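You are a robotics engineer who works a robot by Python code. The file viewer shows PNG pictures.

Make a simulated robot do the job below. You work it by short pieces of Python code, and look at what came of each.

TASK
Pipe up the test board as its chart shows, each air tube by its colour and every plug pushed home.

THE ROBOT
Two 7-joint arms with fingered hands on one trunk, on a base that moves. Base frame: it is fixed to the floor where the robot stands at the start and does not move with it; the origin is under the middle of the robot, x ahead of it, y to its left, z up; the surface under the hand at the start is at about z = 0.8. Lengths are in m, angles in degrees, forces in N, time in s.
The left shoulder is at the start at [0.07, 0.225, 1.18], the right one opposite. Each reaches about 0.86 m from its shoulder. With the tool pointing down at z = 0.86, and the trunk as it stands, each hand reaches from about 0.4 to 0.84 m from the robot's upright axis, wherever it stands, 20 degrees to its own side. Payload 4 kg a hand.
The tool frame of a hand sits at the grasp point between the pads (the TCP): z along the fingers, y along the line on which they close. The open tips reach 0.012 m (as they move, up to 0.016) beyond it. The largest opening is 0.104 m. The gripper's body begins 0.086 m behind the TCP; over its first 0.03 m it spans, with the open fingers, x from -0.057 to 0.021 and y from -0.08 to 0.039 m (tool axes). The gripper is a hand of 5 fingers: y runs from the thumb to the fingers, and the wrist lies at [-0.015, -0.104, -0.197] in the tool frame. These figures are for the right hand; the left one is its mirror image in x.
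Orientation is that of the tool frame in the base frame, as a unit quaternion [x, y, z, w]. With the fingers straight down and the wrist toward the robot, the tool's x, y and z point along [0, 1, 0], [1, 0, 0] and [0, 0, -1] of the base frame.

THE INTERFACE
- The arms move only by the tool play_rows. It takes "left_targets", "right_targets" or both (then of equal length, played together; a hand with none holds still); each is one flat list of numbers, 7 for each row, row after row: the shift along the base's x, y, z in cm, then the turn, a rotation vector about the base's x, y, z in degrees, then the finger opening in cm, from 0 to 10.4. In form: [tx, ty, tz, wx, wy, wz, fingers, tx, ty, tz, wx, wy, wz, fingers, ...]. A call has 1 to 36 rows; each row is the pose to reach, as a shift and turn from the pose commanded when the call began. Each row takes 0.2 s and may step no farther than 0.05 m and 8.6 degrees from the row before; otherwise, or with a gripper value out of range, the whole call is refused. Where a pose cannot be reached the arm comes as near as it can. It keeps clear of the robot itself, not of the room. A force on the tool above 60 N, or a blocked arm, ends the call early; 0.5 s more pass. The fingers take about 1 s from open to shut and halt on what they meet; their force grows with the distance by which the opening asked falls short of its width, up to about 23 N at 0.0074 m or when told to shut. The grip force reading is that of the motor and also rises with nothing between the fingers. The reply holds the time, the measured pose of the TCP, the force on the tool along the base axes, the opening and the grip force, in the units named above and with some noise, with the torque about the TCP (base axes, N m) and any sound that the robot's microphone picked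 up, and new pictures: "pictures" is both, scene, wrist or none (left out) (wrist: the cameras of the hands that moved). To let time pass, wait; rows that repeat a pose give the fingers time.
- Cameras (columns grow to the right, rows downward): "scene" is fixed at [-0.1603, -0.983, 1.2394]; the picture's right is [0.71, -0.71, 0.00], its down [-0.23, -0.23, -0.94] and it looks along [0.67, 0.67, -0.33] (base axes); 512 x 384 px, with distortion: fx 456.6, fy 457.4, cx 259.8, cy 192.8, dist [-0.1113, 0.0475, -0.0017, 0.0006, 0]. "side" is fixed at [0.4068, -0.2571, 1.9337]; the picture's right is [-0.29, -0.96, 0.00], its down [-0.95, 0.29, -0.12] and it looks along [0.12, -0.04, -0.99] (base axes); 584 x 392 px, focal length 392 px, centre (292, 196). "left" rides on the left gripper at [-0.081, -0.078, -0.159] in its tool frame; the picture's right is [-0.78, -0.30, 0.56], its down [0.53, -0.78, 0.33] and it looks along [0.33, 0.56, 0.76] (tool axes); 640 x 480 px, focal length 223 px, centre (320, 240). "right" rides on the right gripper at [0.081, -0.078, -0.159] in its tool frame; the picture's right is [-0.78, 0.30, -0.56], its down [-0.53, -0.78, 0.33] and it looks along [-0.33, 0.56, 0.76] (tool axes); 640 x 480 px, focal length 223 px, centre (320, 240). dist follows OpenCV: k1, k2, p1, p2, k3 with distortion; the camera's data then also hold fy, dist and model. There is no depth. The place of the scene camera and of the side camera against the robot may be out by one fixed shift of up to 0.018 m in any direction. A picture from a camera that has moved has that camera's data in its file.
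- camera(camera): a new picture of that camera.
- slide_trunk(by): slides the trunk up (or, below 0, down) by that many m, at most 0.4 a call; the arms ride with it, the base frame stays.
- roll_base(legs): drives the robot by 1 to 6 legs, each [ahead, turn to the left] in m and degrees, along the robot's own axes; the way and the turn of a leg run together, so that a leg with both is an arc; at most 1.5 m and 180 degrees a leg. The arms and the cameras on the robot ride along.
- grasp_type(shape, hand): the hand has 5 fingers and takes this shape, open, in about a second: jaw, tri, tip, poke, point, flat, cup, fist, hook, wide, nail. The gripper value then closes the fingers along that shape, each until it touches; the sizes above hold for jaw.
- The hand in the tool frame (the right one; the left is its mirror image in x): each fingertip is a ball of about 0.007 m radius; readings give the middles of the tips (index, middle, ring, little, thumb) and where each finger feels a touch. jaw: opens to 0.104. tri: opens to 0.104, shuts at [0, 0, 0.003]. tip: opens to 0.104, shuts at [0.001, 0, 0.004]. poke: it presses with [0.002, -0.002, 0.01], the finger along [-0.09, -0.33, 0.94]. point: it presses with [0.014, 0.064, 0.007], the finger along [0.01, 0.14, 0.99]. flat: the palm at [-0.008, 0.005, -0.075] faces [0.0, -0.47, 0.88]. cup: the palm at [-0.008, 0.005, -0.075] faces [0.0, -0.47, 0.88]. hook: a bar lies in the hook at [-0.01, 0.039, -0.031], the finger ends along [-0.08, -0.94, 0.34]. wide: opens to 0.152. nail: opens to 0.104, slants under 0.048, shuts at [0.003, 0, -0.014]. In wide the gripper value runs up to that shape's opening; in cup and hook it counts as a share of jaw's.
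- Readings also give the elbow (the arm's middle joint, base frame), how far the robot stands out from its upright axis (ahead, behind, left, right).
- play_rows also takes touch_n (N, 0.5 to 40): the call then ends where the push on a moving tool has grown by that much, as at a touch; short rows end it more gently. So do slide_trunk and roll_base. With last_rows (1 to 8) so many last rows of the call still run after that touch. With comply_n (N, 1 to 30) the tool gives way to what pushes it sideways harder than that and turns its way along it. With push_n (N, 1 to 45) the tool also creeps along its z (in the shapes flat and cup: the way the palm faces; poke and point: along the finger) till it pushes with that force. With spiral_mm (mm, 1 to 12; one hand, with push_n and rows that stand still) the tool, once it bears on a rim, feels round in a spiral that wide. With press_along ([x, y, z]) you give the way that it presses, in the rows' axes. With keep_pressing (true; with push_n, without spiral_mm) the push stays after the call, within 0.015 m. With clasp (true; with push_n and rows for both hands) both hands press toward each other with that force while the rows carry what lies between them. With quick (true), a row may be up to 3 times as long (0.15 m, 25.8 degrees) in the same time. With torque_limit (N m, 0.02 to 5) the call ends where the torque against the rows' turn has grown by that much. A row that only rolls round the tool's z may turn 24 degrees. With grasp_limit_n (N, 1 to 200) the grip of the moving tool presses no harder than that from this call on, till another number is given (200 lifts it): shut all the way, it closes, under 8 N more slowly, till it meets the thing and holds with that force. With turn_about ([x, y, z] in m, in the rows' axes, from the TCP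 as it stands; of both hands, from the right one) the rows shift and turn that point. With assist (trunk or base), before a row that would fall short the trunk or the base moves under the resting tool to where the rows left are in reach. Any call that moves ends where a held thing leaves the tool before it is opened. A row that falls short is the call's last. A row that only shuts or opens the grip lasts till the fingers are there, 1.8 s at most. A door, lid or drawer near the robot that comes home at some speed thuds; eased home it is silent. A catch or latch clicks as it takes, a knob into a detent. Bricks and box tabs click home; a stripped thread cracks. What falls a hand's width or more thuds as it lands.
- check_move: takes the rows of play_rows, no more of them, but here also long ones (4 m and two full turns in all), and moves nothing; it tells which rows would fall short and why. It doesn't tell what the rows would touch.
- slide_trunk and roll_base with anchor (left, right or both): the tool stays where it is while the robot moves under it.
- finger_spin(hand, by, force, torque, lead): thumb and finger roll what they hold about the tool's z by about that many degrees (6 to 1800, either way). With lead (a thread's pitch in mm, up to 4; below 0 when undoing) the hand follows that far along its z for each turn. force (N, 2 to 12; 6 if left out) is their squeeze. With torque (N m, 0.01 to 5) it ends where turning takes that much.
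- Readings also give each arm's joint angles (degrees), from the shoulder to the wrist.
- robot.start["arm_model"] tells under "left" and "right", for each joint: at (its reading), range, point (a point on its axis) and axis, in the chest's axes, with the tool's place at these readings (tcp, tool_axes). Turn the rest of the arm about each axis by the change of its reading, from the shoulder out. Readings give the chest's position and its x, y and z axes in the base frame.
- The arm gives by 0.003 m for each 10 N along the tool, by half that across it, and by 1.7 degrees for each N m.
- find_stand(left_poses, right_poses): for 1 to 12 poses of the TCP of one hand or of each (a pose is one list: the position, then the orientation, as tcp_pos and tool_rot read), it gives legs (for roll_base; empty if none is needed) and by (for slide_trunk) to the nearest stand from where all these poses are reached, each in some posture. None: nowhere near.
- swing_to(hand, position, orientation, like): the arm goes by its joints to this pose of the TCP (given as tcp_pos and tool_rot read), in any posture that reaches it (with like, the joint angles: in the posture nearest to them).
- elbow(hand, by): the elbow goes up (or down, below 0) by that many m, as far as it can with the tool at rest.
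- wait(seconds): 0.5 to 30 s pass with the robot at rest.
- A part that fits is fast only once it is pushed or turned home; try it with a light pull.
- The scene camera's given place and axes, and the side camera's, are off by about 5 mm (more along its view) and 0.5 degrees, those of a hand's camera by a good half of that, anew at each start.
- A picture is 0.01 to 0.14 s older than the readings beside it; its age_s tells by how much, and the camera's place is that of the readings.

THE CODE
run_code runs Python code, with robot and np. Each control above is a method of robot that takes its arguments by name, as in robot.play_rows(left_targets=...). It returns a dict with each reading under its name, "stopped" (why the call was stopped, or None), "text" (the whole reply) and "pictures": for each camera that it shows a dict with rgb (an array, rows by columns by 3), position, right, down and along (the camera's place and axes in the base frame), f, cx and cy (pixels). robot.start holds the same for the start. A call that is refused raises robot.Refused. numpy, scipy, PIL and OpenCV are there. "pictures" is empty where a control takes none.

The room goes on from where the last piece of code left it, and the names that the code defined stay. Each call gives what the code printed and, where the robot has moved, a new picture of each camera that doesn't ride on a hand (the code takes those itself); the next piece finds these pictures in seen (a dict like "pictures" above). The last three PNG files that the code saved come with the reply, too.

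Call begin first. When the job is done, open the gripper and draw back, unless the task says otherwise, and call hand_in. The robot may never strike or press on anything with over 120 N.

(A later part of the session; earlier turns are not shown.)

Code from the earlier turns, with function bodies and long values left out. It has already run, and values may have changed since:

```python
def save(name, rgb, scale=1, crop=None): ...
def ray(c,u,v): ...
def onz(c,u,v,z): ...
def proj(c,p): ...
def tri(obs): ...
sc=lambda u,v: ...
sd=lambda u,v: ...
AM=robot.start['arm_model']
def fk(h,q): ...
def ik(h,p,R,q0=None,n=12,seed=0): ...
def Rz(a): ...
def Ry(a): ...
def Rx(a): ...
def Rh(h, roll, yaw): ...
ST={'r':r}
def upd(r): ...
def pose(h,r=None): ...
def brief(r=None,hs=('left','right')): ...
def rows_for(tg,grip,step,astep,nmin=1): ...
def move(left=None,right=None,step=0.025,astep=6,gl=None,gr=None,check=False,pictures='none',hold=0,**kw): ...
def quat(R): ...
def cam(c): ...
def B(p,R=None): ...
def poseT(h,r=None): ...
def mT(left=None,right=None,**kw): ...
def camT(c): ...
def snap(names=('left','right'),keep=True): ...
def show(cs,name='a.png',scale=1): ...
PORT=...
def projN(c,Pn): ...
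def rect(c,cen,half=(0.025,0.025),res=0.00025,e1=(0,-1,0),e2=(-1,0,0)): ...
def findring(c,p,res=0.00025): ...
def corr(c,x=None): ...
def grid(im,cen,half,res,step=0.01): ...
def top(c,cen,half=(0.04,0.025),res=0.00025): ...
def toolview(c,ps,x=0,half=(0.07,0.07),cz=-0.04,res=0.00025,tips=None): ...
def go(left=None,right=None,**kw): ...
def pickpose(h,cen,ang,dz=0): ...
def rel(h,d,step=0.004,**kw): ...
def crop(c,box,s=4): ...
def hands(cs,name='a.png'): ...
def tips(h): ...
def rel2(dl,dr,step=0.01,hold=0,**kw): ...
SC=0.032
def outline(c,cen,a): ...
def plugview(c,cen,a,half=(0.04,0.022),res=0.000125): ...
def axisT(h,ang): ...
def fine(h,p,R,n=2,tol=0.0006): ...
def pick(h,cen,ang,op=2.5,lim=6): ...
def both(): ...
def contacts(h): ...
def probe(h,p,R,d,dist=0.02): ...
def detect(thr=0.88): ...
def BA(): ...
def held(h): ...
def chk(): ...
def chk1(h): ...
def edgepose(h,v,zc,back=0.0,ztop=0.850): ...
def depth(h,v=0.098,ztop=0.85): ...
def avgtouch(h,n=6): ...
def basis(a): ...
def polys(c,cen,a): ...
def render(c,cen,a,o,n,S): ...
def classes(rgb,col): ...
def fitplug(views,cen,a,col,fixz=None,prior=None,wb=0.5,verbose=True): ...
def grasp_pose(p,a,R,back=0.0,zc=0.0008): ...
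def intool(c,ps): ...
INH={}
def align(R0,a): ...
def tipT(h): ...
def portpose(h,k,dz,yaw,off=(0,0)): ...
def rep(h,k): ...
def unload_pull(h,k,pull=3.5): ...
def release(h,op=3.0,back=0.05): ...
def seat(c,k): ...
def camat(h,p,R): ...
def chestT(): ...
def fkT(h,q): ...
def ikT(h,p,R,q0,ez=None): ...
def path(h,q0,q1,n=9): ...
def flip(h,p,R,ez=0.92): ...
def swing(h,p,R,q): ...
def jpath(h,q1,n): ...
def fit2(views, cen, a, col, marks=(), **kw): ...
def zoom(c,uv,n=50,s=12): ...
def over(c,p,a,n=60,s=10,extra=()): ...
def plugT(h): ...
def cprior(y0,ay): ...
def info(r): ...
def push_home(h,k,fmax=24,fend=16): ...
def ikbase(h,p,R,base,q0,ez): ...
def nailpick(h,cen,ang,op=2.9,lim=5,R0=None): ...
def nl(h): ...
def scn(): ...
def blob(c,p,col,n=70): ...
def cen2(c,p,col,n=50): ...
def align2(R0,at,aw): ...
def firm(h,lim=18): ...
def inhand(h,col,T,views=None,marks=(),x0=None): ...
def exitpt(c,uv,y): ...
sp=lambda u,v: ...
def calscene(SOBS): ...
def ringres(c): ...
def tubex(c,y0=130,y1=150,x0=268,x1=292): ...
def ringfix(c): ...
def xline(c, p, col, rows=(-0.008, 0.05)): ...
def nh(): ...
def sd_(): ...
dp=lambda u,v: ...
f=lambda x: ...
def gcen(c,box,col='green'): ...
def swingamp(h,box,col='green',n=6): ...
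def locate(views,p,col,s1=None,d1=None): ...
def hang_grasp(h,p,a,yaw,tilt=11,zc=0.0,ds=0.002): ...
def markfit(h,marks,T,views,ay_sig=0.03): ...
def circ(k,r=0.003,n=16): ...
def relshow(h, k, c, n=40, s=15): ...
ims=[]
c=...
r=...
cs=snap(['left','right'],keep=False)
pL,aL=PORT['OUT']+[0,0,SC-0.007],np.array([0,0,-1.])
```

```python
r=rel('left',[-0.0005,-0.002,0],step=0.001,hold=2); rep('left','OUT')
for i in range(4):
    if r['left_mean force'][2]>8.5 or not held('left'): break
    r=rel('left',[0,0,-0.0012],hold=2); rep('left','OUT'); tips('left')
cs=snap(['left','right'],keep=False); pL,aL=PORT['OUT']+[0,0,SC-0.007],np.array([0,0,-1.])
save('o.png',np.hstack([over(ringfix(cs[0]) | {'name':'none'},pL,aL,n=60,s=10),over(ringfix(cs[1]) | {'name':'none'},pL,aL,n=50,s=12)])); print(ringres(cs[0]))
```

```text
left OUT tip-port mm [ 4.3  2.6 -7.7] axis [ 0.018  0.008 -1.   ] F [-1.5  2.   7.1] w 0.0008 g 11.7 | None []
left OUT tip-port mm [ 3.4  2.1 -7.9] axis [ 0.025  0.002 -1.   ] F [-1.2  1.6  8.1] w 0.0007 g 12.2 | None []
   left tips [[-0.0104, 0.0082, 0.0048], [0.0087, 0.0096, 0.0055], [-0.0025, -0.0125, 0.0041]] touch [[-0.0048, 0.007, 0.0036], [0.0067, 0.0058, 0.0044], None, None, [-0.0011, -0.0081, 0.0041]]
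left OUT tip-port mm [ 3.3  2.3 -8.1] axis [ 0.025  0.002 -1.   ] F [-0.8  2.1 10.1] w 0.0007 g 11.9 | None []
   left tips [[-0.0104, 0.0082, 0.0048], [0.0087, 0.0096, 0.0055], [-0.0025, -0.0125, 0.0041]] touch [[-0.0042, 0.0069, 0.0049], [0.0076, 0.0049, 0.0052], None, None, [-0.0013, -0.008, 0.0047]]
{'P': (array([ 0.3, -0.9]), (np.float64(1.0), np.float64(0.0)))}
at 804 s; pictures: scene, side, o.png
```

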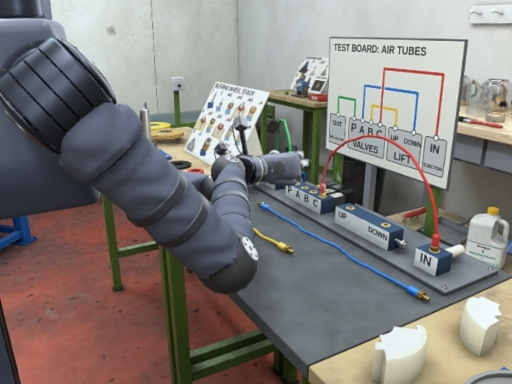

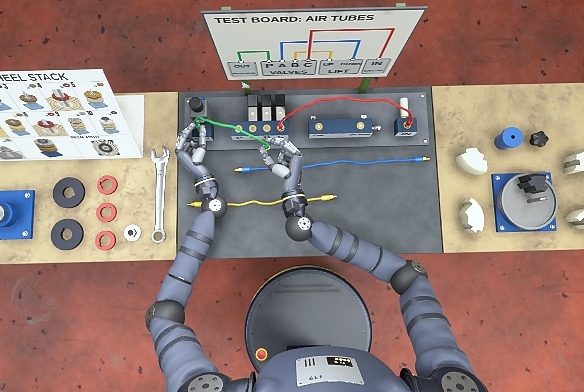

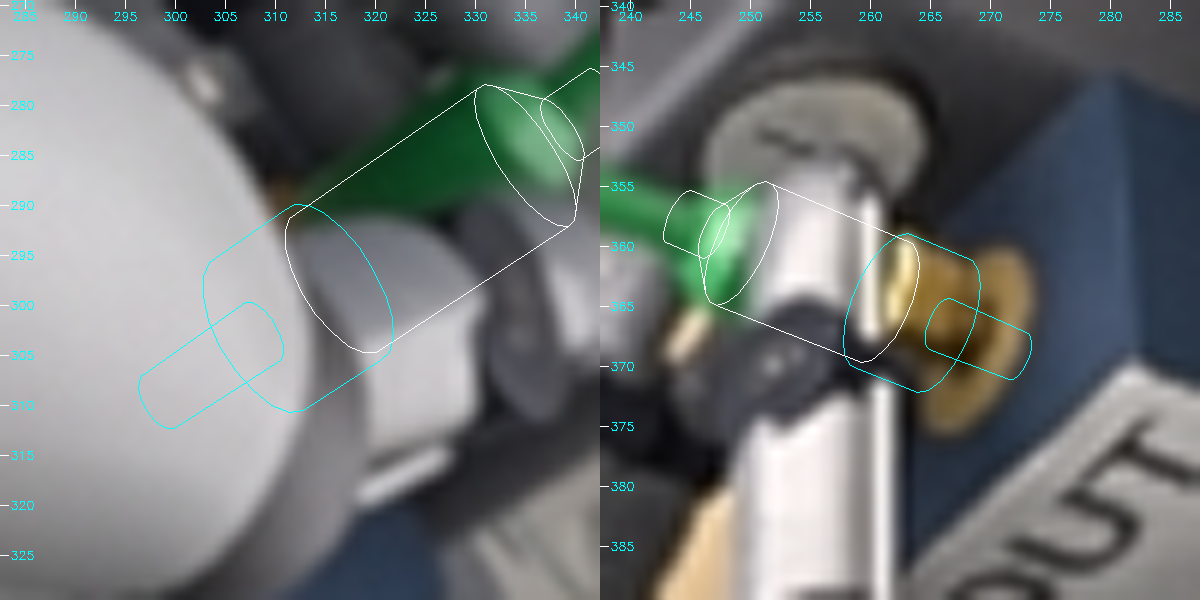

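```python
r=rel('left',[0,0.001,0.003],step=0.0015,hold=2); rep('left','OUT')
if r['left_mean force'][2]>2.5: r=rel('left',[0,0,0.0012],hold=2); rep('left','OUT')
r=rel('left',[0,0,0],g=2.2,hold=2); brief(hs=['left']); tips('left')
cs=snap(['left','right'],keep=False); pL,aL=PORT['OUT']+[0,0,SC-0.006],np.array([0,0,-1.])
save('o.png',np.hstack([over(ringfix(cs[0]) | {'name':'none'},pL,aL,n=60,s=10),over(ringfix(cs[1]) | {'name':'none'},pL,aL,n=50,s=12)])); print(ringres(cs[0]))
```

```text
left OUT tip-port mm [ 3.3  2.5 -7.9] axis [ 0.022  0.005 -1.   ] F [-1.8  0.7  6. ] w 0.0007 g 12.2 | None []
left OUT tip-port mm [ 3.4  2.6 -7.8] axis [ 0.021  0.005 -1.   ] F [-2.2  0.4  4.5] w 0.0007 g 12.2 | None []
t 807.5 stopped None
  left pT [0.774  0.1096 0.8817] F [-0.38, -0.21, 0.6] w 0.0237 g 0.2 q [ 21.  32. -35.  80. 116.  45.  10.] elb [0.27 0.19 0.91]
   left tips [[-0.0095, 0.0183, 0.0035], [0.0089, 0.0183, 0.0043], [0.0008, -0.019, 0.0028]] touch None
{'P': (array([-0.8,  1.7]), (np.float64(-2.25), np.float64(0.25)))}
at 808 s; pictures: scene, side, o.png
```

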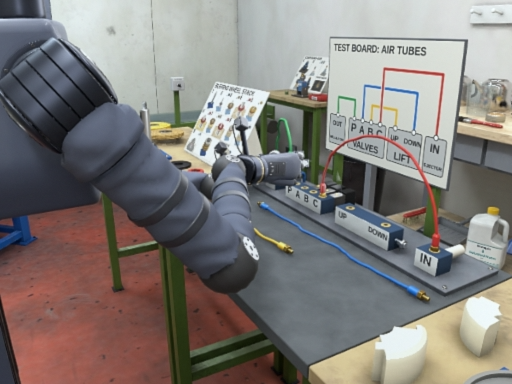

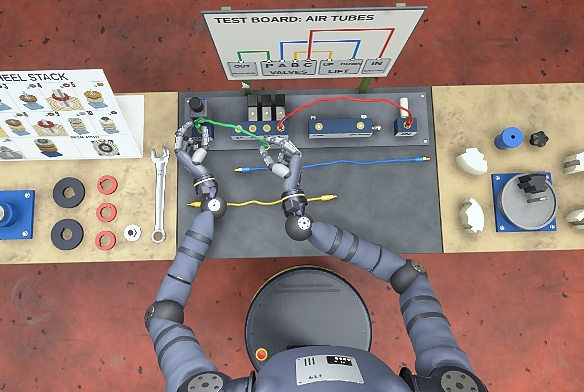

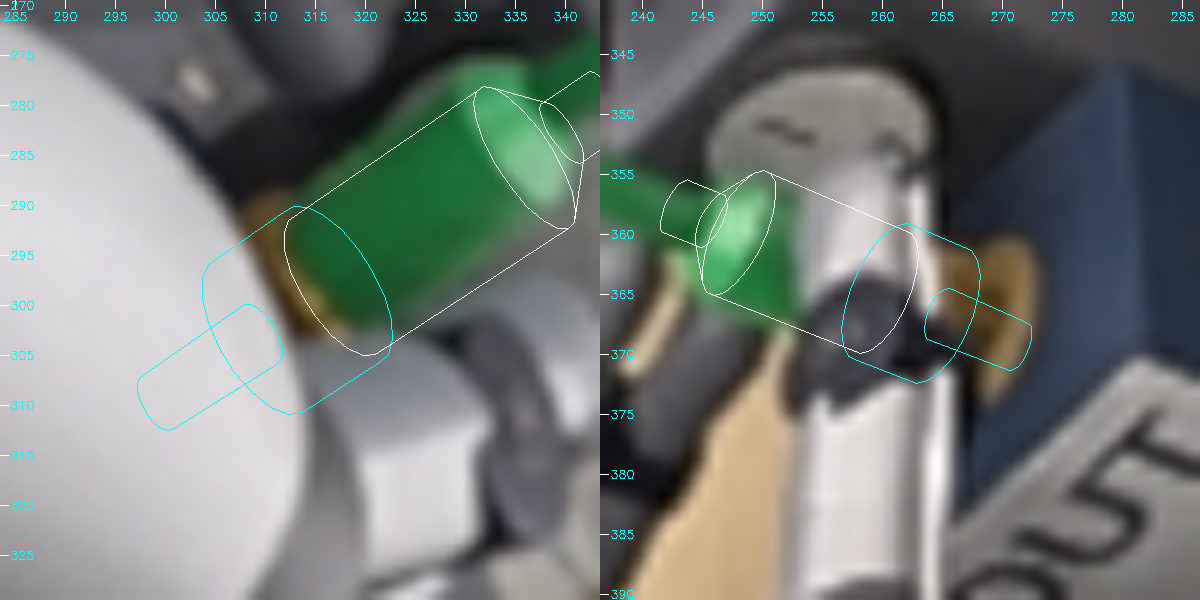

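```python
PORT['OUT']=np.array([0.7765,0.107,0.8505])
def regrasp(h,k,yaw=80,dz=0.0265,depth=0.0065):
    Rn=Rh(h,83,yaw); P_=PORT[k]+[0,0,dz]-Rn@np.array([0,-0.001,0.001])
    go(**{h:(P_,Rn)},step=0.002,astep=1.5,hold=2); fine(h,P_,Rn,n=4); brief(hs=[h]); tips(h)
    p,R=poseT(h); INH[h]=(R.T@(PORT[k]+[0,0,SC-depth]-p),R.T@np.array([0,0,-1.])); print(INH[h])
regrasp('left','OUT',78)
cs=snap(['left','right'],keep=False); pL,aL=plugT('left')
save('o.png',np.hstack([over(ringfix(cs[0]) | {'name':'none'},pL,aL,n=60,s=10),over(ringfix(cs[1]) | {'name':'none'},pL,aL,n=50,s=12)]))
```

```text
t 810.8 stopped None
  left pT [0.776  0.108  0.8776] F [-0.54, 0.0, 0.16] w 0.0237 g 0.0 q [ 22.  29. -34.  84. 131.  52.  -6.] elb [0.28 0.17 0.91]
   left tips [[-0.0095, 0.0183, 0.0035], [0.0089, 0.0183, 0.0043], [0.0008, -0.019, 0.0028]] touch None
(array([ 0.0015, -0.0009,  0.0009]), array([ 0.9934, -0.0015,  0.1151]))
at 811 s; pictures: scene, side, o.png
```

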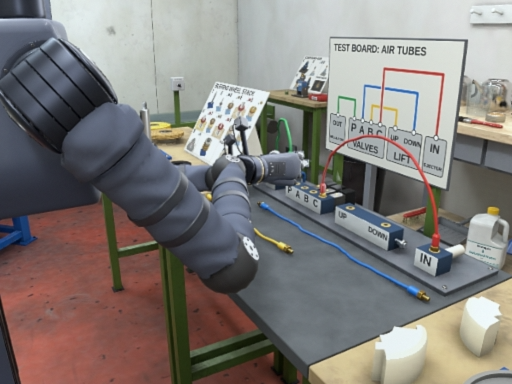

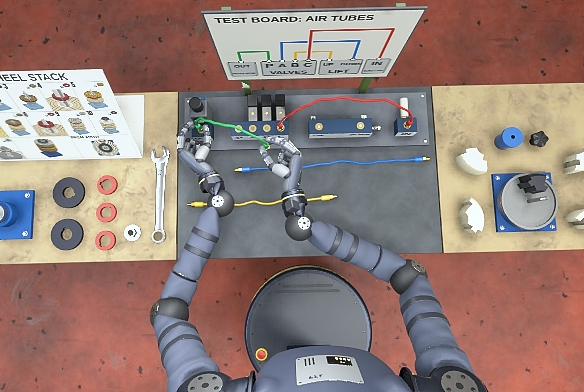

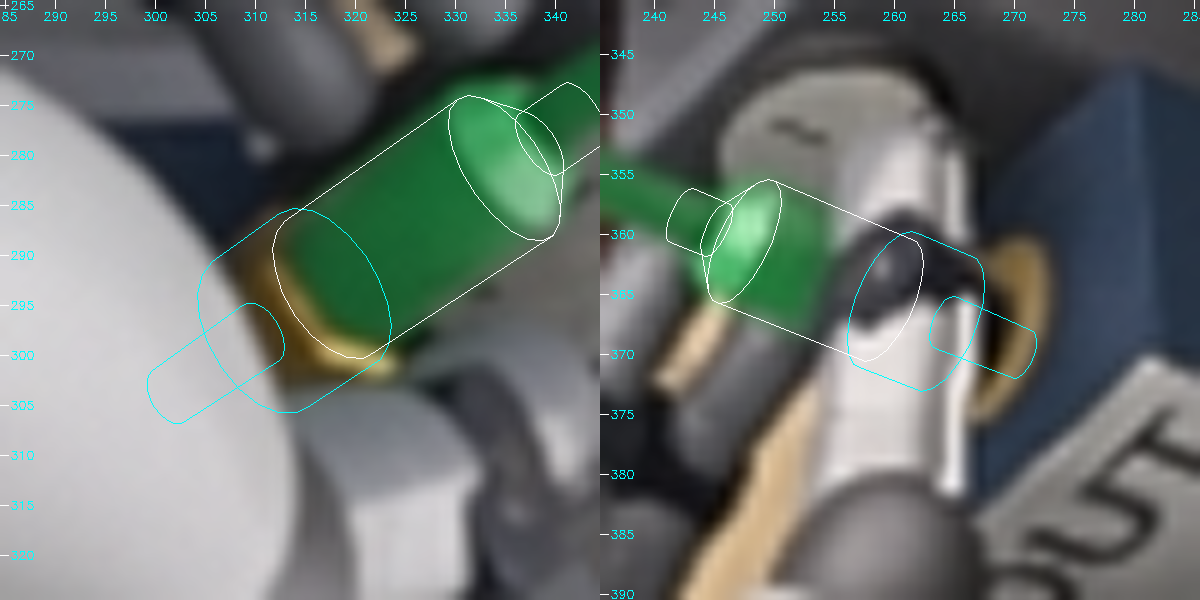

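```python
rel('left',[0,0,0],hold=2,g=0.0,grasp_limit_n=6); brief(hs=['left']); tips('left')
rel('left',[0,0,0],hold=3,grasp_limit_n=21); brief(hs=['left']); tips('left'); print(avgtouch('left',3)); rep('left','OUT')
chk()
sn=push_home('left','OUT'); print(sn)
cs=snap(['left','right'],keep=False); pL,aL=PORT['OUT']+[0,0,SC-0.0125],np.array([0,0,-1.])
save('o.png',np.hstack([over(ringfix(cs[0]) | {'name':'none'},pL,aL,n=60,s=10),over(ringfix(cs[1]) | {'name':'none'},pL,aL,n=50,s=12)]))
```

```text
t 812.3 stopped None
  left pT [0.776  0.1079 0.8777] F [-0.3, 0.17, -0.08] w 0.0109 g 5.9 q [ 22.  29. -34.  84. 131.  52.  -6.] elb [0.28 0.17 0.91]
   left tips [[-0.0091, 0.01, 0.0046], [0.0092, 0.0103, 0.0041], [-0.0001, -0.0163, 0.0036]] touch [[-0.0081, 0.0046, 0.0042], [0.0082, 0.0049, 0.0029], None, None, [0.0002, -0.0095, 0.003]]
t 813.3 stopped None
  left pT [0.7748 0.1072 0.8783] F [-0.56, -0.61, 0.17] w 0.0072 g 20.4 q [ 22.  29. -34.  84. 131.  52.  -6.] elb [0.28 0.17 0.91]
   left tips [[-0.0093, 0.0092, 0.0044], [0.0092, 0.0103, 0.0041], [-0.0002, -0.015, 0.0032]] touch [[-0.0103, 0.0058, 0.0033], [0.009, 0.0049, 0.0025], None, None, [0.0002, -0.0101, 0.0036]]
[[-0.0095  0.0052  0.0031]
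 [ 0.0085  0.005   0.0032]
 [ 0.0002 -0.0096  0.0032]]
left OUT tip-port mm [-1.2 -0.2 -5.5] axis [-0.003  0.003 -1.   ] F [-0.4 -1.4 -0.1] w 0.0072 g 21.2 | None []
left OUT tip-port mm [ 0.6  1.2 -6.8] axis [-0.     0.003 -1.   ] F [ 0.2 -0.3  2.6] w 0.0073 g 20.9 | None []
left OUT tip-port mm [ 0.8  1.7 -7.2] axis [ 0.001  0.004 -1.   ] F [0.2 0.  4.2] w 0.0073 g 20.9 | None []
left OUT tip-port mm [ 0.1  1.2 -7.8] axis [ 0.008  0.005 -1.   ] F [0.2 0.2 6.8] w 0.0075 g 20.7 | None []
left OUT tip-port mm [ 0.2  1.1 -8.9] axis [ 0.01   0.005 -1.   ] F [-0.6 -0.1  8.4] w 0.0075 g 21.1 | None []
left OUT tip-port mm [ 0.7  0.7 -9.4] axis [ 0.01   0.003 -1.   ] F [-0.1  0.7 10.2] w 0.0078 g 21.0 | None []
left OUT tip-port mm [-0.6  0.6 -9.5] axis [ 0.013  0.003 -1.   ] F [-0.2  0.5 12.4] w 0.0078 g 21.3 | None []
left OUT tip-port mm [-0.5  0.7 -9.7] axis [ 0.013  0.003 -1.   ] F [-0.4 -0.  13.7] w 0.0077 g 21.3 | None []
left OUT tip-port mm [  1.3   0.4 -10.7] axis [ 0.013  0.003 -1.   ] F [-0.6 -0.3 15.6] w 0.0078 g 20.9 | None []
left OUT tip-port mm [  1.3   0.3 -10.8] axis [ 0.013  0.003 -1.   ] F [-0.3  0.  16.1] w 0.0079 g 21.1 | None []
left OUT tip-port mm [ -0.9  -0.9 -15.2] axis [ 0.01  0.   -1.  ] F [-0.8 -1.6 13.2] w 0.0074 g 21.1 | None ['heard: snap']
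left OUT tip-port mm [ -0.8  -0.9 -15.6] axis [ 0.013 -0.001 -1.   ] F [-1.2 -1.6 14.1] w 0.0074 g 20.7 | None []
left OUT tip-port mm [ -0.8  -0.6 -15.5] axis [ 0.016 -0.001 -1.   ] F [-0.5 -0.6 16.2] w 0.0077 g 21.0 | None []
   left tips [[-0.009, 0.0093, 0.0042], [0.0101, 0.0092, 0.0047], [-0.0006, -0.015, 0.0029]] touch [[-0.0095, 0.005, 0.0026], [0.0099, 0.0047, 0.0033], None, None, [-0.0011, -0.0107, 0.0037]]
True
at 824 s; pictures: scene, side, o.png
```

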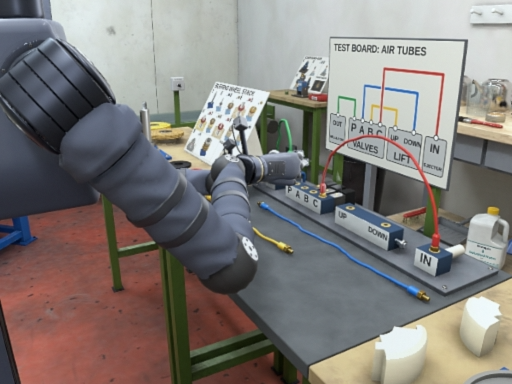

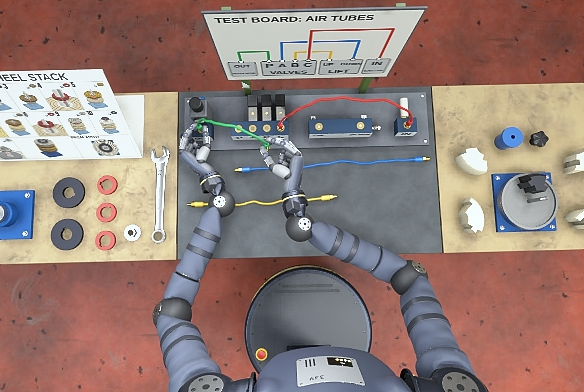

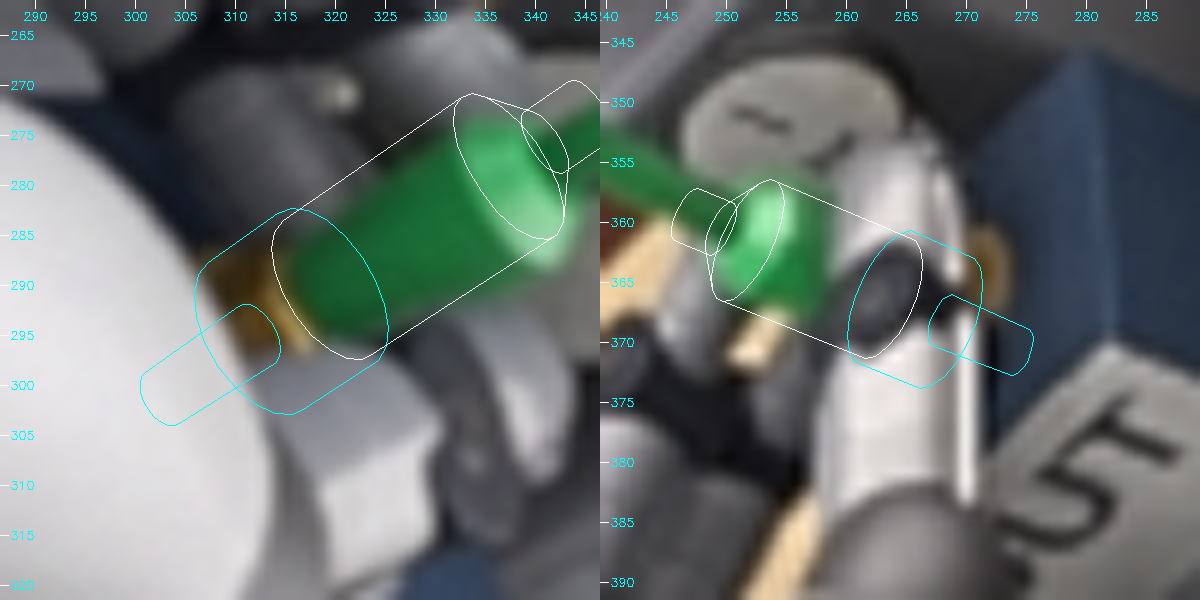

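```python
unload_pull('left','OUT',pull=2.0); tips('left')
release('left',op=3.0,back=0.06)
cs=snap(['left','right'],keep=False); pL,aL=PORT['OUT']+[0,0,SC-0.0125],np.array([0,0,-1.])
save('o.png',np.hstack([over(ringfix(cs[0]) | {'name':'none'},pL,aL,n=60,s=10),over(ringfix(cs[1]) | {'name':'none'},pL,aL,n=50,s=12)])); show(cs,'h.png'); both()
```

```text
left OUT tip-port mm [ -0.9  -0.5 -15. ] axis [ 0.01  0.   -1.  ] F [-1.7 -1.6 12.6] w 0.0077 g 21.0 | None []
left OUT tip-port mm [  0.9  -0.3 -13.9] axis [ 0.004  0.    -1.   ] F [-1.3 -1.4  7. ] w 0.0077 g 20.8 | None []
left OUT tip-port mm [  0.8  -0.2 -12.8] axis [ 0.003 -0.001 -1.   ] F [-0.8 -2.1  2.8] w 0.0077 g 21.1 | None []
left OUT tip-port mm [  0.4  -0.1 -12.6] axis [ 0.    -0.001 -1.   ] F [ 0.4 -2.6  1.4] w 0.0077 g 20.8 | None []
left OUT tip-port mm [  0.2  -0.3 -12.3] axis [-0.003 -0.004 -1.   ] F [ 0.4 -3.3  0. ] w 0.0077 g 21.0 | None []
left OUT tip-port mm [ -0.7  -0.4 -14.1] axis [-0.006 -0.004 -1.   ] F [-0.7 -2.9  0. ] w 0.0077 g 20.7 | None []
left OUT tip-port mm [ -0.6  -0.5 -13.7] axis [-0.006 -0.004 -1.   ] F [-1.5 -2.2 -0.2] w 0.0077 g 21.0 | None []
left OUT tip-port mm [ -0.6  -0.8 -12. ] axis [-0.006 -0.003 -1.   ] F [-1.4 -2.8  0.2] w 0.0077 g 21.3 | None []
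left OUT tip-port mm [ -0.8  -0.8 -12. ] axis [-0.011 -0.002 -1.   ] F [-1.2 -2.9  0.3] w 0.0076 g 20.8 | None []
left OUT tip-port mm [ -0.7  -1.3 -12.2] axis [-0.011 -0.002 -1.   ] F [-1.2 -2.6 -0.6] w 0.0075 g 20.7 | None []
left OUT tip-port mm [ -0.8  -1.2 -12. ] axis [-0.011 -0.    -1.   ] F [ 0.4 -3.1 -1.9] w 0.0074 g 21.4 | None []
left OUT tip-port mm [ -0.7  -1.2 -11.7] axis [-0.014 -0.002 -1.   ] F [-0.7 -2.7 -4.2] w 0.0074 g 21.0 | None []
   left tips [[-0.0089, 0.0075, 0.004], [0.0101, 0.0092, 0.0047], [0.0034, -0.0153, 0.0023]] touch [[-0.0082, 0.0042, 0.0027], [0.0097, 0.0047, 0.0026], None, None, [0.003, -0.0111, 0.0027]]
t 837.6 stopped None
  left pT [0.7167 0.1194 0.8883] F [0.0, -0.3, -0.7] w 0.0292 g 0.1 q [ 12.  35. -30.  98. 133.  56.  -8.] elb [0.23 0.2  0.91]
   left tips [[-0.0077, 0.022, 0.0029], [0.0093, 0.0223, 0.0035], [0.0001, -0.0237, 0.0031]] touch None
t 837.6 stopped None
  left pT [0.7167 0.1194 0.8883] F [0.0, -0.3, -0.7] w 0.0292 g 0.1 q [ 12.  35. -30.  98. 133.  56.  -8.] elb [0.23 0.2  0.91]
  right pT [ 0.6989 -0.0838  0.9549] F [0.2, 0.6, -1.1] w 0.0074 g 14.6 q [ 37.   4. -64.  90. 141.  57. -24.] elb [ 0.35 -0.43  0.92]
   left tips [[-0.0077, 0.022, 0.0029], [0.0093, 0.0223, 0.0035], [0.0001, -0.0237, 0.0031]] touch None
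   right tips [[0.009, 0.0099, 0.0046], [-0.0075, 0.0099, 0.0039], [0.0023, -0.0138, 0.0033]] touch [[0.0091, 0.006, 0.0034], [-0.0075, 0.0068, 0.0022], None, None, [0.0009, -0.0091, 0.0018]]
at 838 s; pictures: scene, side, o.png, h.png
```

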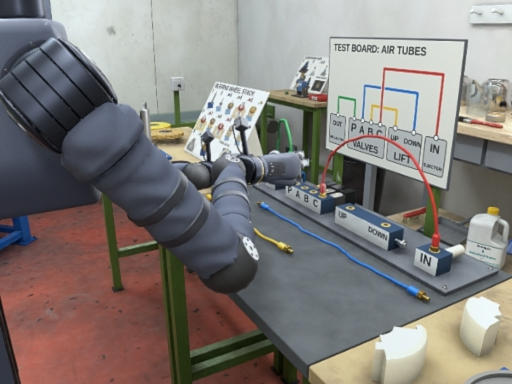

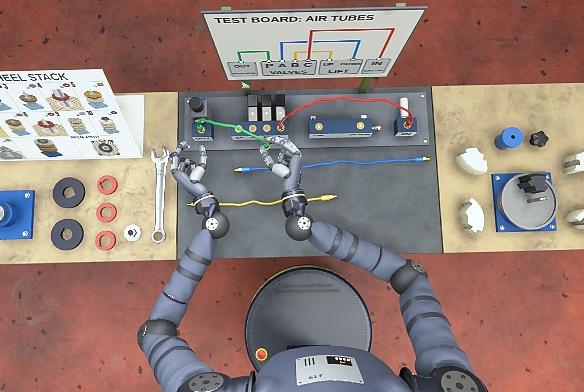

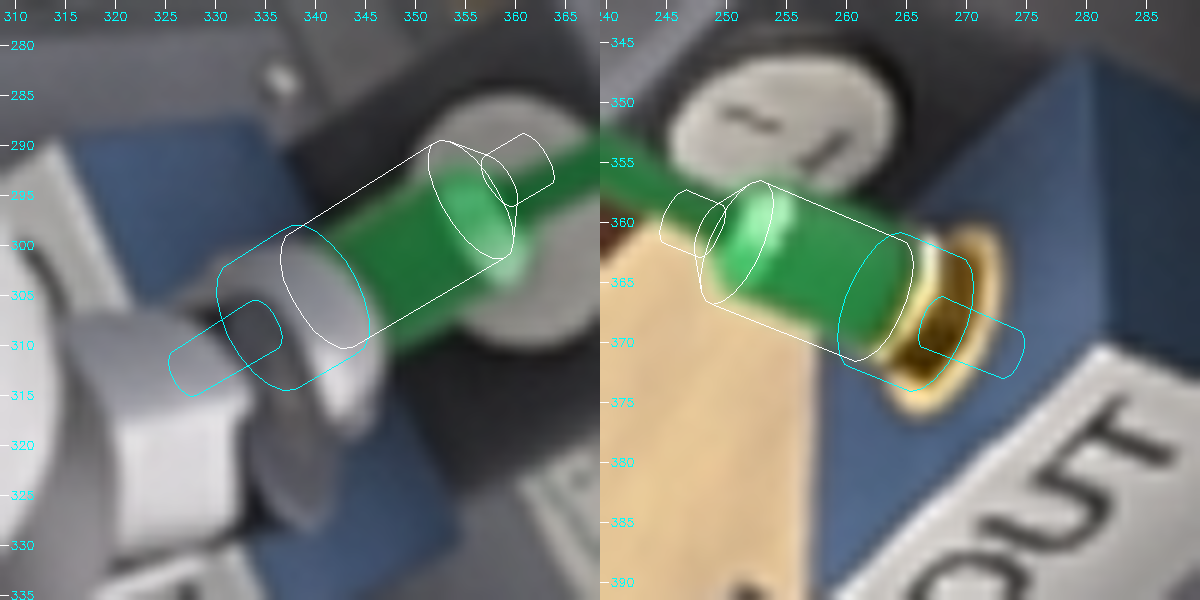

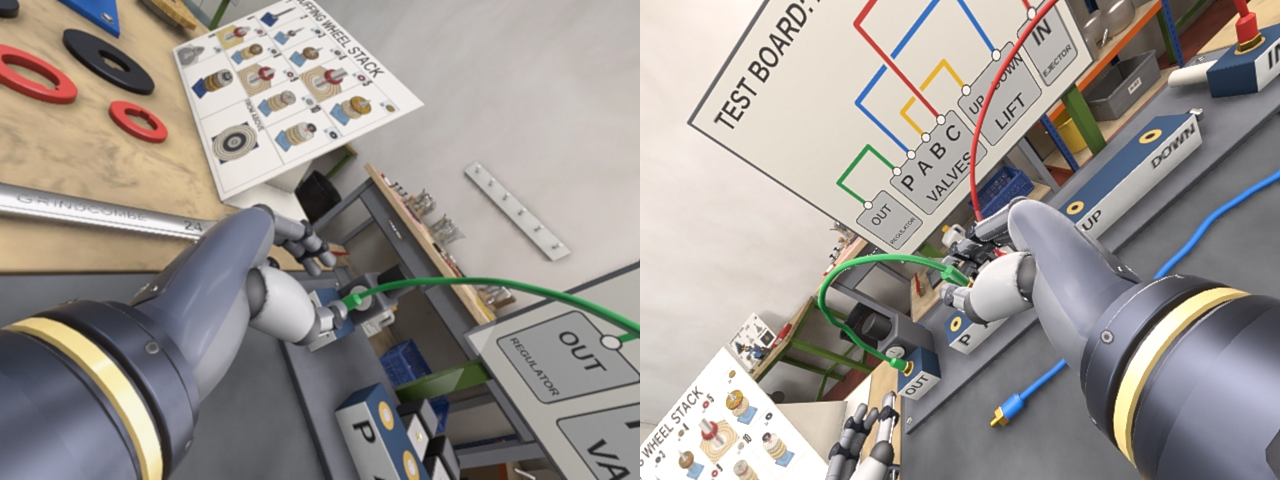

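```python
PORT['OUT']=np.array([0.776,0.1055,0.8505])
o,A=chestT(); print(o,np.degrees(np.arctan2(A[1,0],A[0,0])))
qr=np.array(ST['r']['right_joint angles']); ql=np.array(ST['r']['left_joint angles'])
for hd in (0,10,20,25,30,35):
    for yaw in (60,68,76):
        p,R=portpose('right','P',-0.0125,yaw)
        print(hd,yaw,ikbase('right',p,R,(o[0],o[1],hd,o[2]),qr,0.92))
    print('   left',ikbase('left',np.array([0.66,0.17,0.95]),Rh('left',82,50),(o[0],o[1],hd,o[2]),ql,0.95))
print(AM['right']['range'])
```

```text
[ 0.0792 -0.1987  1.1763] -0.8013697255621633
0 60 (array([ 55., -23., -89.,  33., 152.,  64.,  12.]), np.float64(1.49), array([ 0.39, -0.28,  1.01]))
0 68 (array([ 56., -23., -90.,  35., 155.,  70.,  11.]), np.float64(3.24), array([ 0.39, -0.28,  1.01]))
0 76 (array([ 56., -23., -90.,  37., 158.,  75.,  10.]), np.float64(5.08), array([ 0.39, -0.28,  1.01]))
   left (array([ -8.,  54.,  -4., 108., 164.,  15., -26.]), np.float64(0.01), array([0.14, 0.29, 0.98]))
10 60 (array([ 36., -23., -31.,  43.,  99.,  55.,  -4.]), np.float64(0.0), array([ 0.35, -0.24,  0.94]))
10 68 (array([ 49., -23., -59.,  28., 127.,  71.,   8.]), np.float64(0.03), array([ 0.39, -0.23,  0.99]))
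10 76 (array([ 58., -23., -89.,  26., 161.,  81.,  15.]), np.float64(1.58), array([ 0.41, -0.22,  1.02]))
   left (array([ 17.,  52., -31., 102., 164.,  16., -26.]), np.float64(0.01), array([0.14, 0.3 , 0.98]))
20 60 (array([ 36.,  -4., -48.,  60., 123.,  69.,  -6.]), np.float64(0.0), array([ 0.4 , -0.28,  0.92]))
20 68 (array([ 34., -17., -27.,  50., 100.,  66.,  -5.]), np.float64(0.0), array([ 0.36, -0.22,  0.93]))
20 76 (array([ 40., -22., -24.,  37.,  97.,  75.,   2.]), np.float64(0.01), array([ 0.37, -0.19,  0.96]))
   left (array([ 36.,  43., -50.,  94., 164.,  15., -24.]), np.float64(0.01), array([0.14, 0.29, 0.98]))
25 60 (array([ 37.,   5., -52.,  66., 130.,  76.,  -5.]), np.float64(0.0), array([ 0.43, -0.3 ,  0.92]))
25 68 (array([ 36.,  -4., -43.,  58., 120.,  78.,  -4.]), np.float64(0.0), array([ 0.41, -0.25,  0.92]))
25 76 (array([ 36., -17., -23.,  47.,  99.,  76.,  -3.]), np.float64(0.0), array([ 0.37, -0.2 ,  0.93]))
   left (array([ 42.,  38., -57.,  89., 164.,  14., -24.]), np.float64(0.01), array([0.14, 0.29, 0.98]))
30 60 (array([ 36.,  12., -53.,  72., 134.,  80.,  -4.]), np.float64(0.0), array([ 0.45, -0.3 ,  0.92]))
30 68 (array([ 37.,   5., -49.,  65., 129.,  85.,  -3.]), np.float64(0.0), array([ 0.44, -0.27,  0.92]))
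30 76 (array([ 36.,  -5., -35.,  56., 115.,  85.,  -3.]), np.float64(0.0), array([ 0.41, -0.22,  0.92]))
   left (array([ 47.,  32., -63.,  84., 164.,  12., -23.]), np.float64(0.01), array([0.14, 0.28, 0.99]))
35 60 (array([ 34.,  19., -52.,  78., 136.,  84.,  -3.]), np.float64(0.0), array([ 0.47, -0.31,  0.92]))
35 68 (array([ 36.,  13., -50.,  71., 133.,  90.,  -2.]), np.float64(0.0), array([ 0.46, -0.28,  0.92]))
35 76 (array([ 37.,   5., -44.,  63., 127.,  93.,  -2.]), np.float64(0.0), array([ 0.45, -0.24,  0.92]))
   left (array([ 51.,  25., -67.,  79., 164.,  10., -23.]), np.float64(0.01), array([0.14, 0.27, 0.99]))
[[-66.0, 170.0], [-23.0, 147.0], [-147.0, 147.0], [2.0, 144.0], [-164.0, 164.0], [-115.0, 115.0], [-172.0, 172.0]]
at 838 s; pictures: none, as the robot has not moved
```

```python
go(left=(np.array([0.65,0.17,0.97]),Rh('left',82,65)),step=0.02,astep=4); chk1('right')
r=upd(robot.roll_base(legs=[[0,30]],anchor='both')); print(r['text'][-900:]); both(); chk1('right')
cs=snap(['left','right'],keep=False); show(cs,'h.png'); print(ringres(cs[0]),ringres(cs[1]))
```

```text
0.5, 34.3, -30.1]
left_elbow: [0.1898, 0.2041, 0.9485]
right_tcp_pos: [0.6539, -0.2606, 0.9543]
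right_tool_rot: [0.723, 0.212, 0.63, -0.188]
right_wrist_force: [-0.5, 0.4, -0.3]
right_ft_torque: [0.0, 0.01, 0.01]
right_width: 0.0074
right_gripper_force: 15.3
right_shape: tri
right_fingertips: [[0.009, 0.0099, 0.0046], [-0.0075, 0.0099, 0.0039], [-0.0256, -0.004, -0.0649], [-0.0371, -0.0052, -0.0716], [0.0023, -0.0138, 0.0033]]
right_touch: [[0.0092, 0.0057, 0.0031], [-0.0075, 0.0062, 0.0032], -, -, [0.0009, -0.0101, 0.0022]]
right_joint angles: [20.6, 35.1, -46.4, 115.4, 139.9, 73.3, -18.3]
right_elbow: [0.2995, -0.5605, 0.9232]
trunk travel left (down, up): [-0.672, 0.268]
robot x, y, heading: [0.0267, -0.2152, 14.4]
stands out: [0.716, 0.27, 0.442, 0.481]
chest position: [0.0254, -0.2131, 1.1763]
chest axes: [[0.9689, 0.2473, -0.0001], [-0.2473, 0.9689, 0.0001], [0.0002, -0.0001, 1.0]]
t 844.7 stopped None
  left pT [0.6513 0.1734 0.9676] F [0.0, 0.4, -0.3] w 0.0292 g 0.0 q [ 38.  27. -52.  95. 160.  34. -30.] elb [0.13 0.25 0.95]
  right pT [ 0.6991 -0.0825  0.9543] F [-0.5, 0.4, -0.3] w 0.0074 g 15.3 q [ 21.  35. -46. 115. 140.  73. -18.] elb [ 0.43 -0.46  0.92]
   left tips [[-0.0077, 0.022, 0.0029], [0.0093, 0.0223, 0.0035], [0.0001, -0.0237, 0.0031]] touch None
   right tips [[0.009, 0.0099, 0.0046], [-0.0075, 0.0099, 0.0039], [0.0023, -0.0138, 0.0033]] touch [[0.0092, 0.0057, 0.0031], [-0.0075, 0.0062, 0.0032], None, None, [0.0009, -0.0101, 0.0022]]
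{'P': (array([-0.1,  0.8]), (np.float64(-1.25), np.float64(-0.25))), 'A': (array([-0.2,  0.9]), (np.float64(-1.5), np.float64(0.0)))} {'P': (array([0.6, 0.5]), (np.float64(-1.75), np.float64(-0.75))), 'UP': (array([1.2, 0.9]), (np.float64(-2.75), np.float64(0.5))), 'DOWN': (array([1.6, 0.8]), (np.float64(-3.0), np.float64(1.25)))}
at 845 s; pictures: scene, side, h.png
```

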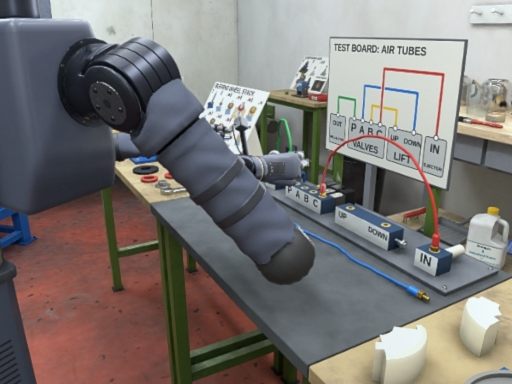

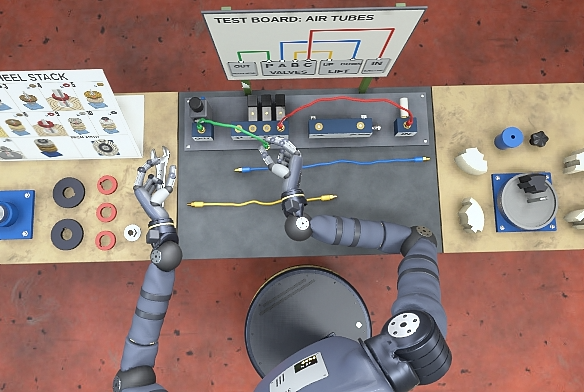

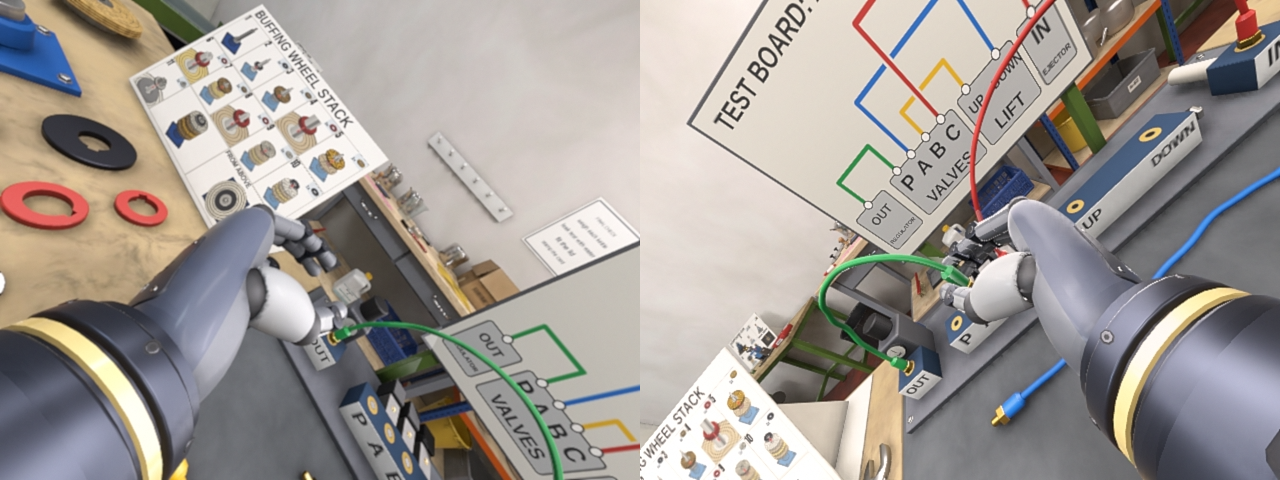

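```python
pr,Rr=portpose('right','P',0.03,72); print(pr)
go(right=(np.array([0.745,-0.01,0.945]),Rr),left=(np.array([0.68,0.185,0.92]),Rh('left',82,58)),step=0.008,astep=2,hold=1); chk1('right')
pr,Rr=portpose('right','P',0.02,72)
go(right=(pr,Rr),step=0.005,hold=2); both(); chk1('right'); rep('right','P')
cs=snap(['left','right'],keep=False); show(cs,'h.png'); print(ringres(cs[0]),ringres(cs[1])); pR,aR=plugT('right')
def rf(c): return ringfix(c) | {'name':'none'}
save('o.png',np.hstack([relshow('right','P',rf(cs[0]),n=50,s=12),over(cs[1],pR,aR,n=60,s=10)]))
```

```text
[ 0.7758 -0.0027  0.9143]
t 851.0 stopped None
  left pT [0.6794 0.1842 0.9224] F [0.23, -0.12, -0.2] w 0.0292 g 0.0 q [ 43.  26. -59.  79. 150.  18. -15.] elb [0.15 0.25 0.96]
  right pT [ 0.7759 -0.0048  0.9032] F [-0.39, -0.04, -0.05] w 0.0066 g 14.6 q [ 38.   2. -45.  66. 126.  89.  -8.] elb [ 0.44 -0.25  0.92]
   left tips [[-0.0077, 0.022, 0.0029], [0.0093, 0.0223, 0.0035], [0.0001, -0.0237, 0.0031]] touch None
   right tips [[0.0097, 0.0092, 0.0047], [-0.0091, 0.0103, 0.0046], [0.0, -0.015, 0.0026]] touch [[0.0105, 0.0049, 0.0036], [-0.01, 0.0066, 0.0026], None, None, [0.0005, -0.0106, 0.0017]]
right P tip-port mm [-0.  -2.2 18.9] axis [-0.003  0.001 -1.   ] F [-0.4 -0.1 -0. ] w 0.0066 g 14.6 | None []
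{'P': (array([-0.4, -0.2]), (np.float64(-0.5), np.float64(0.75))), 'A': (array([-0.6, -0.1]), (np.float64(-1.0), np.float64(1.25)))} {'UP': (array([0.7, 1.4]), (np.float64(-2.25), np.float64(3.75))), 'DOWN': (array([0.4, 1.2]), (np.float64(-1.75), np.float64(4.25)))}
at 851 s; pictures: scene, side, h.png, o.png
```

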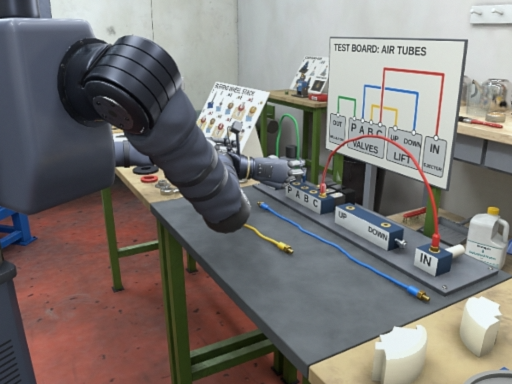

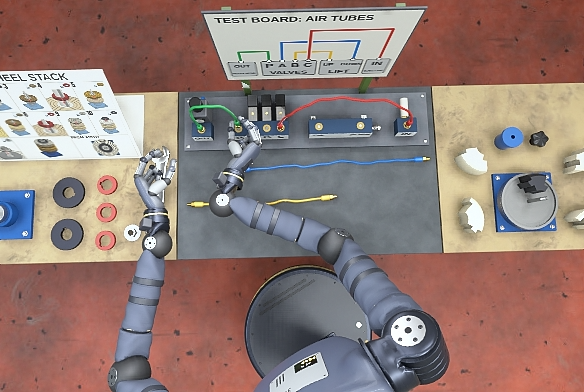

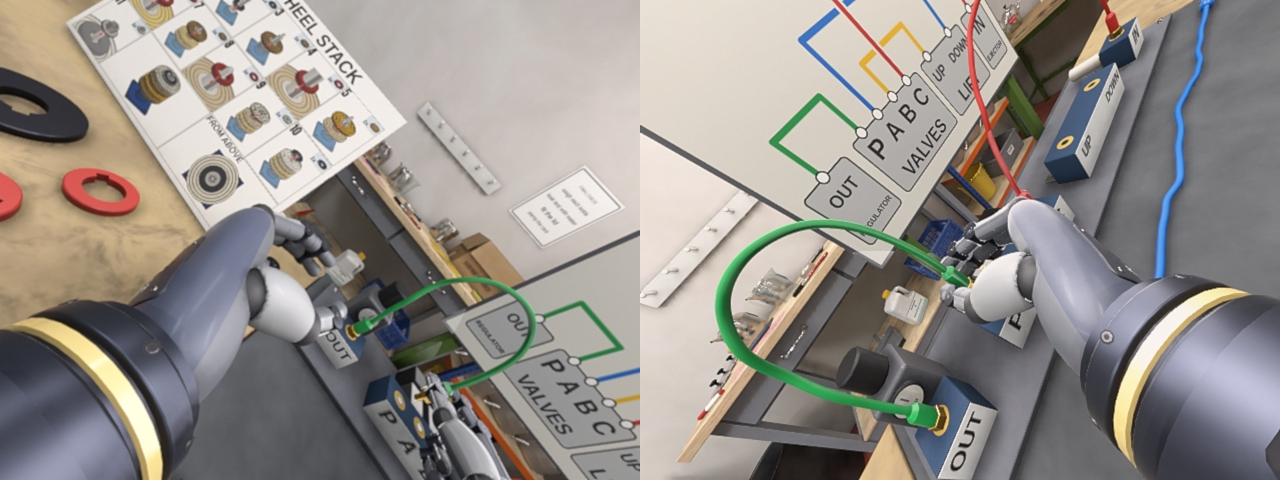

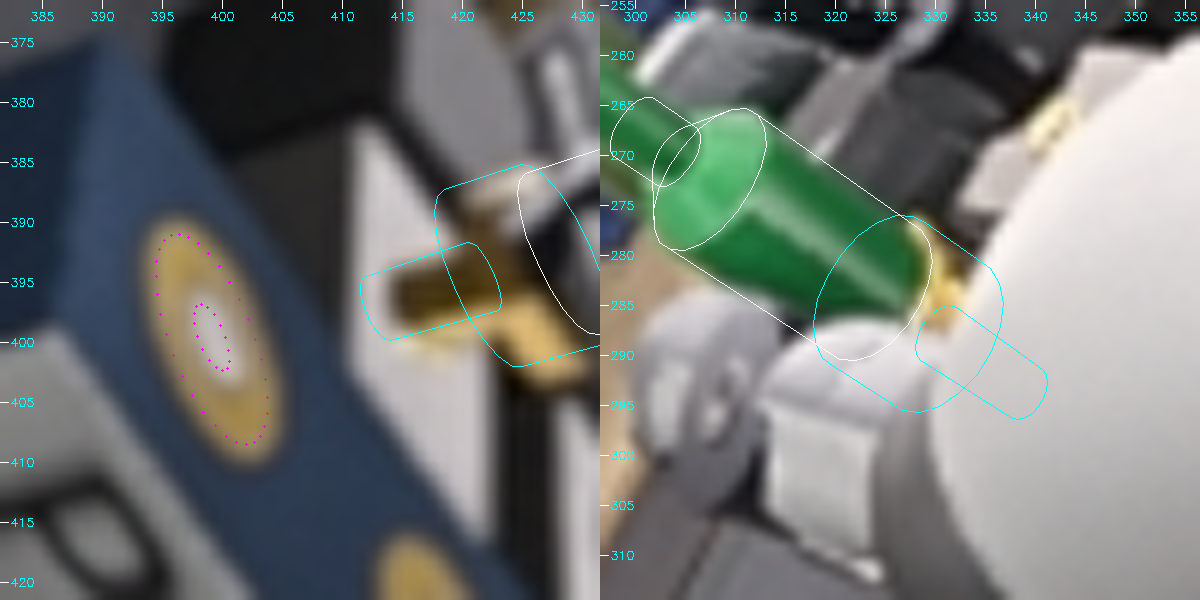

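```python
pr,Rr=portpose('right','P',0.007,72)
go(right=(pr,Rr),step=0.004,hold=2); fine('right',pr,Rr); chk1('right'); rep('right','P')
cs=snap(['left','right'],keep=False); print(ringres(cs[0]),ringres(cs[1])); pR,aR=plugT('right'); s1=scn()
cc=corr(cs[0]); t0=tipT('right')
for d in np.eye(3): print(proj(cc,t0+d*0.001)-proj(cc,t0), proj(corr(cs[1]),pR+d*0.001)-proj(corr(cs[1]),pR), proj(corr(cs[1]),PORT['OUT']+d*0.001)-proj(corr(cs[1]),PORT['OUT']),proj(corr(s1),t0+d*0.001)-proj(corr(s1),t0))
save('o.png',np.vstack([np.hstack([relshow('right','P',rf(cs[0]),n=50,s=12),over(cs[1],pR,aR,n=60,s=10)]),np.hstack([over(cs[1],PORT['OUT']+[0,0,SC-0.0125],np.array([0,0,-1.]),n=75,s=8,extra=circ('OUT',0.0115)),relshow('right','P',s1,n=30,s=20)])]))
```

```text
right P tip-port mm [0.9 0.7 7.8] axis [ 0.006 -0.003 -1.   ] F [ 0.   0.1 -0.3] w 0.0068 g 14.7 | None []
{} {'UP': (array([ 1.2, -0.6]), (np.float64(-1.5), np.float64(-0.25)))}
[ 0.0524 -0.635 ] [-0.599  -0.1838] [-0.526  -0.7845] [ 0.2996 -0.0548]
[-0.4907 -0.6707] [-0.5277  0.9953] [-0.6065  1.2813] [-0.2039 -0.0941]
[ 0.6659 -0.2043] [-0.783 -0.521] [-0.9031 -0.2187] [ 0.0088 -0.346 ]
at 854 s; pictures: scene, side, o.png
```

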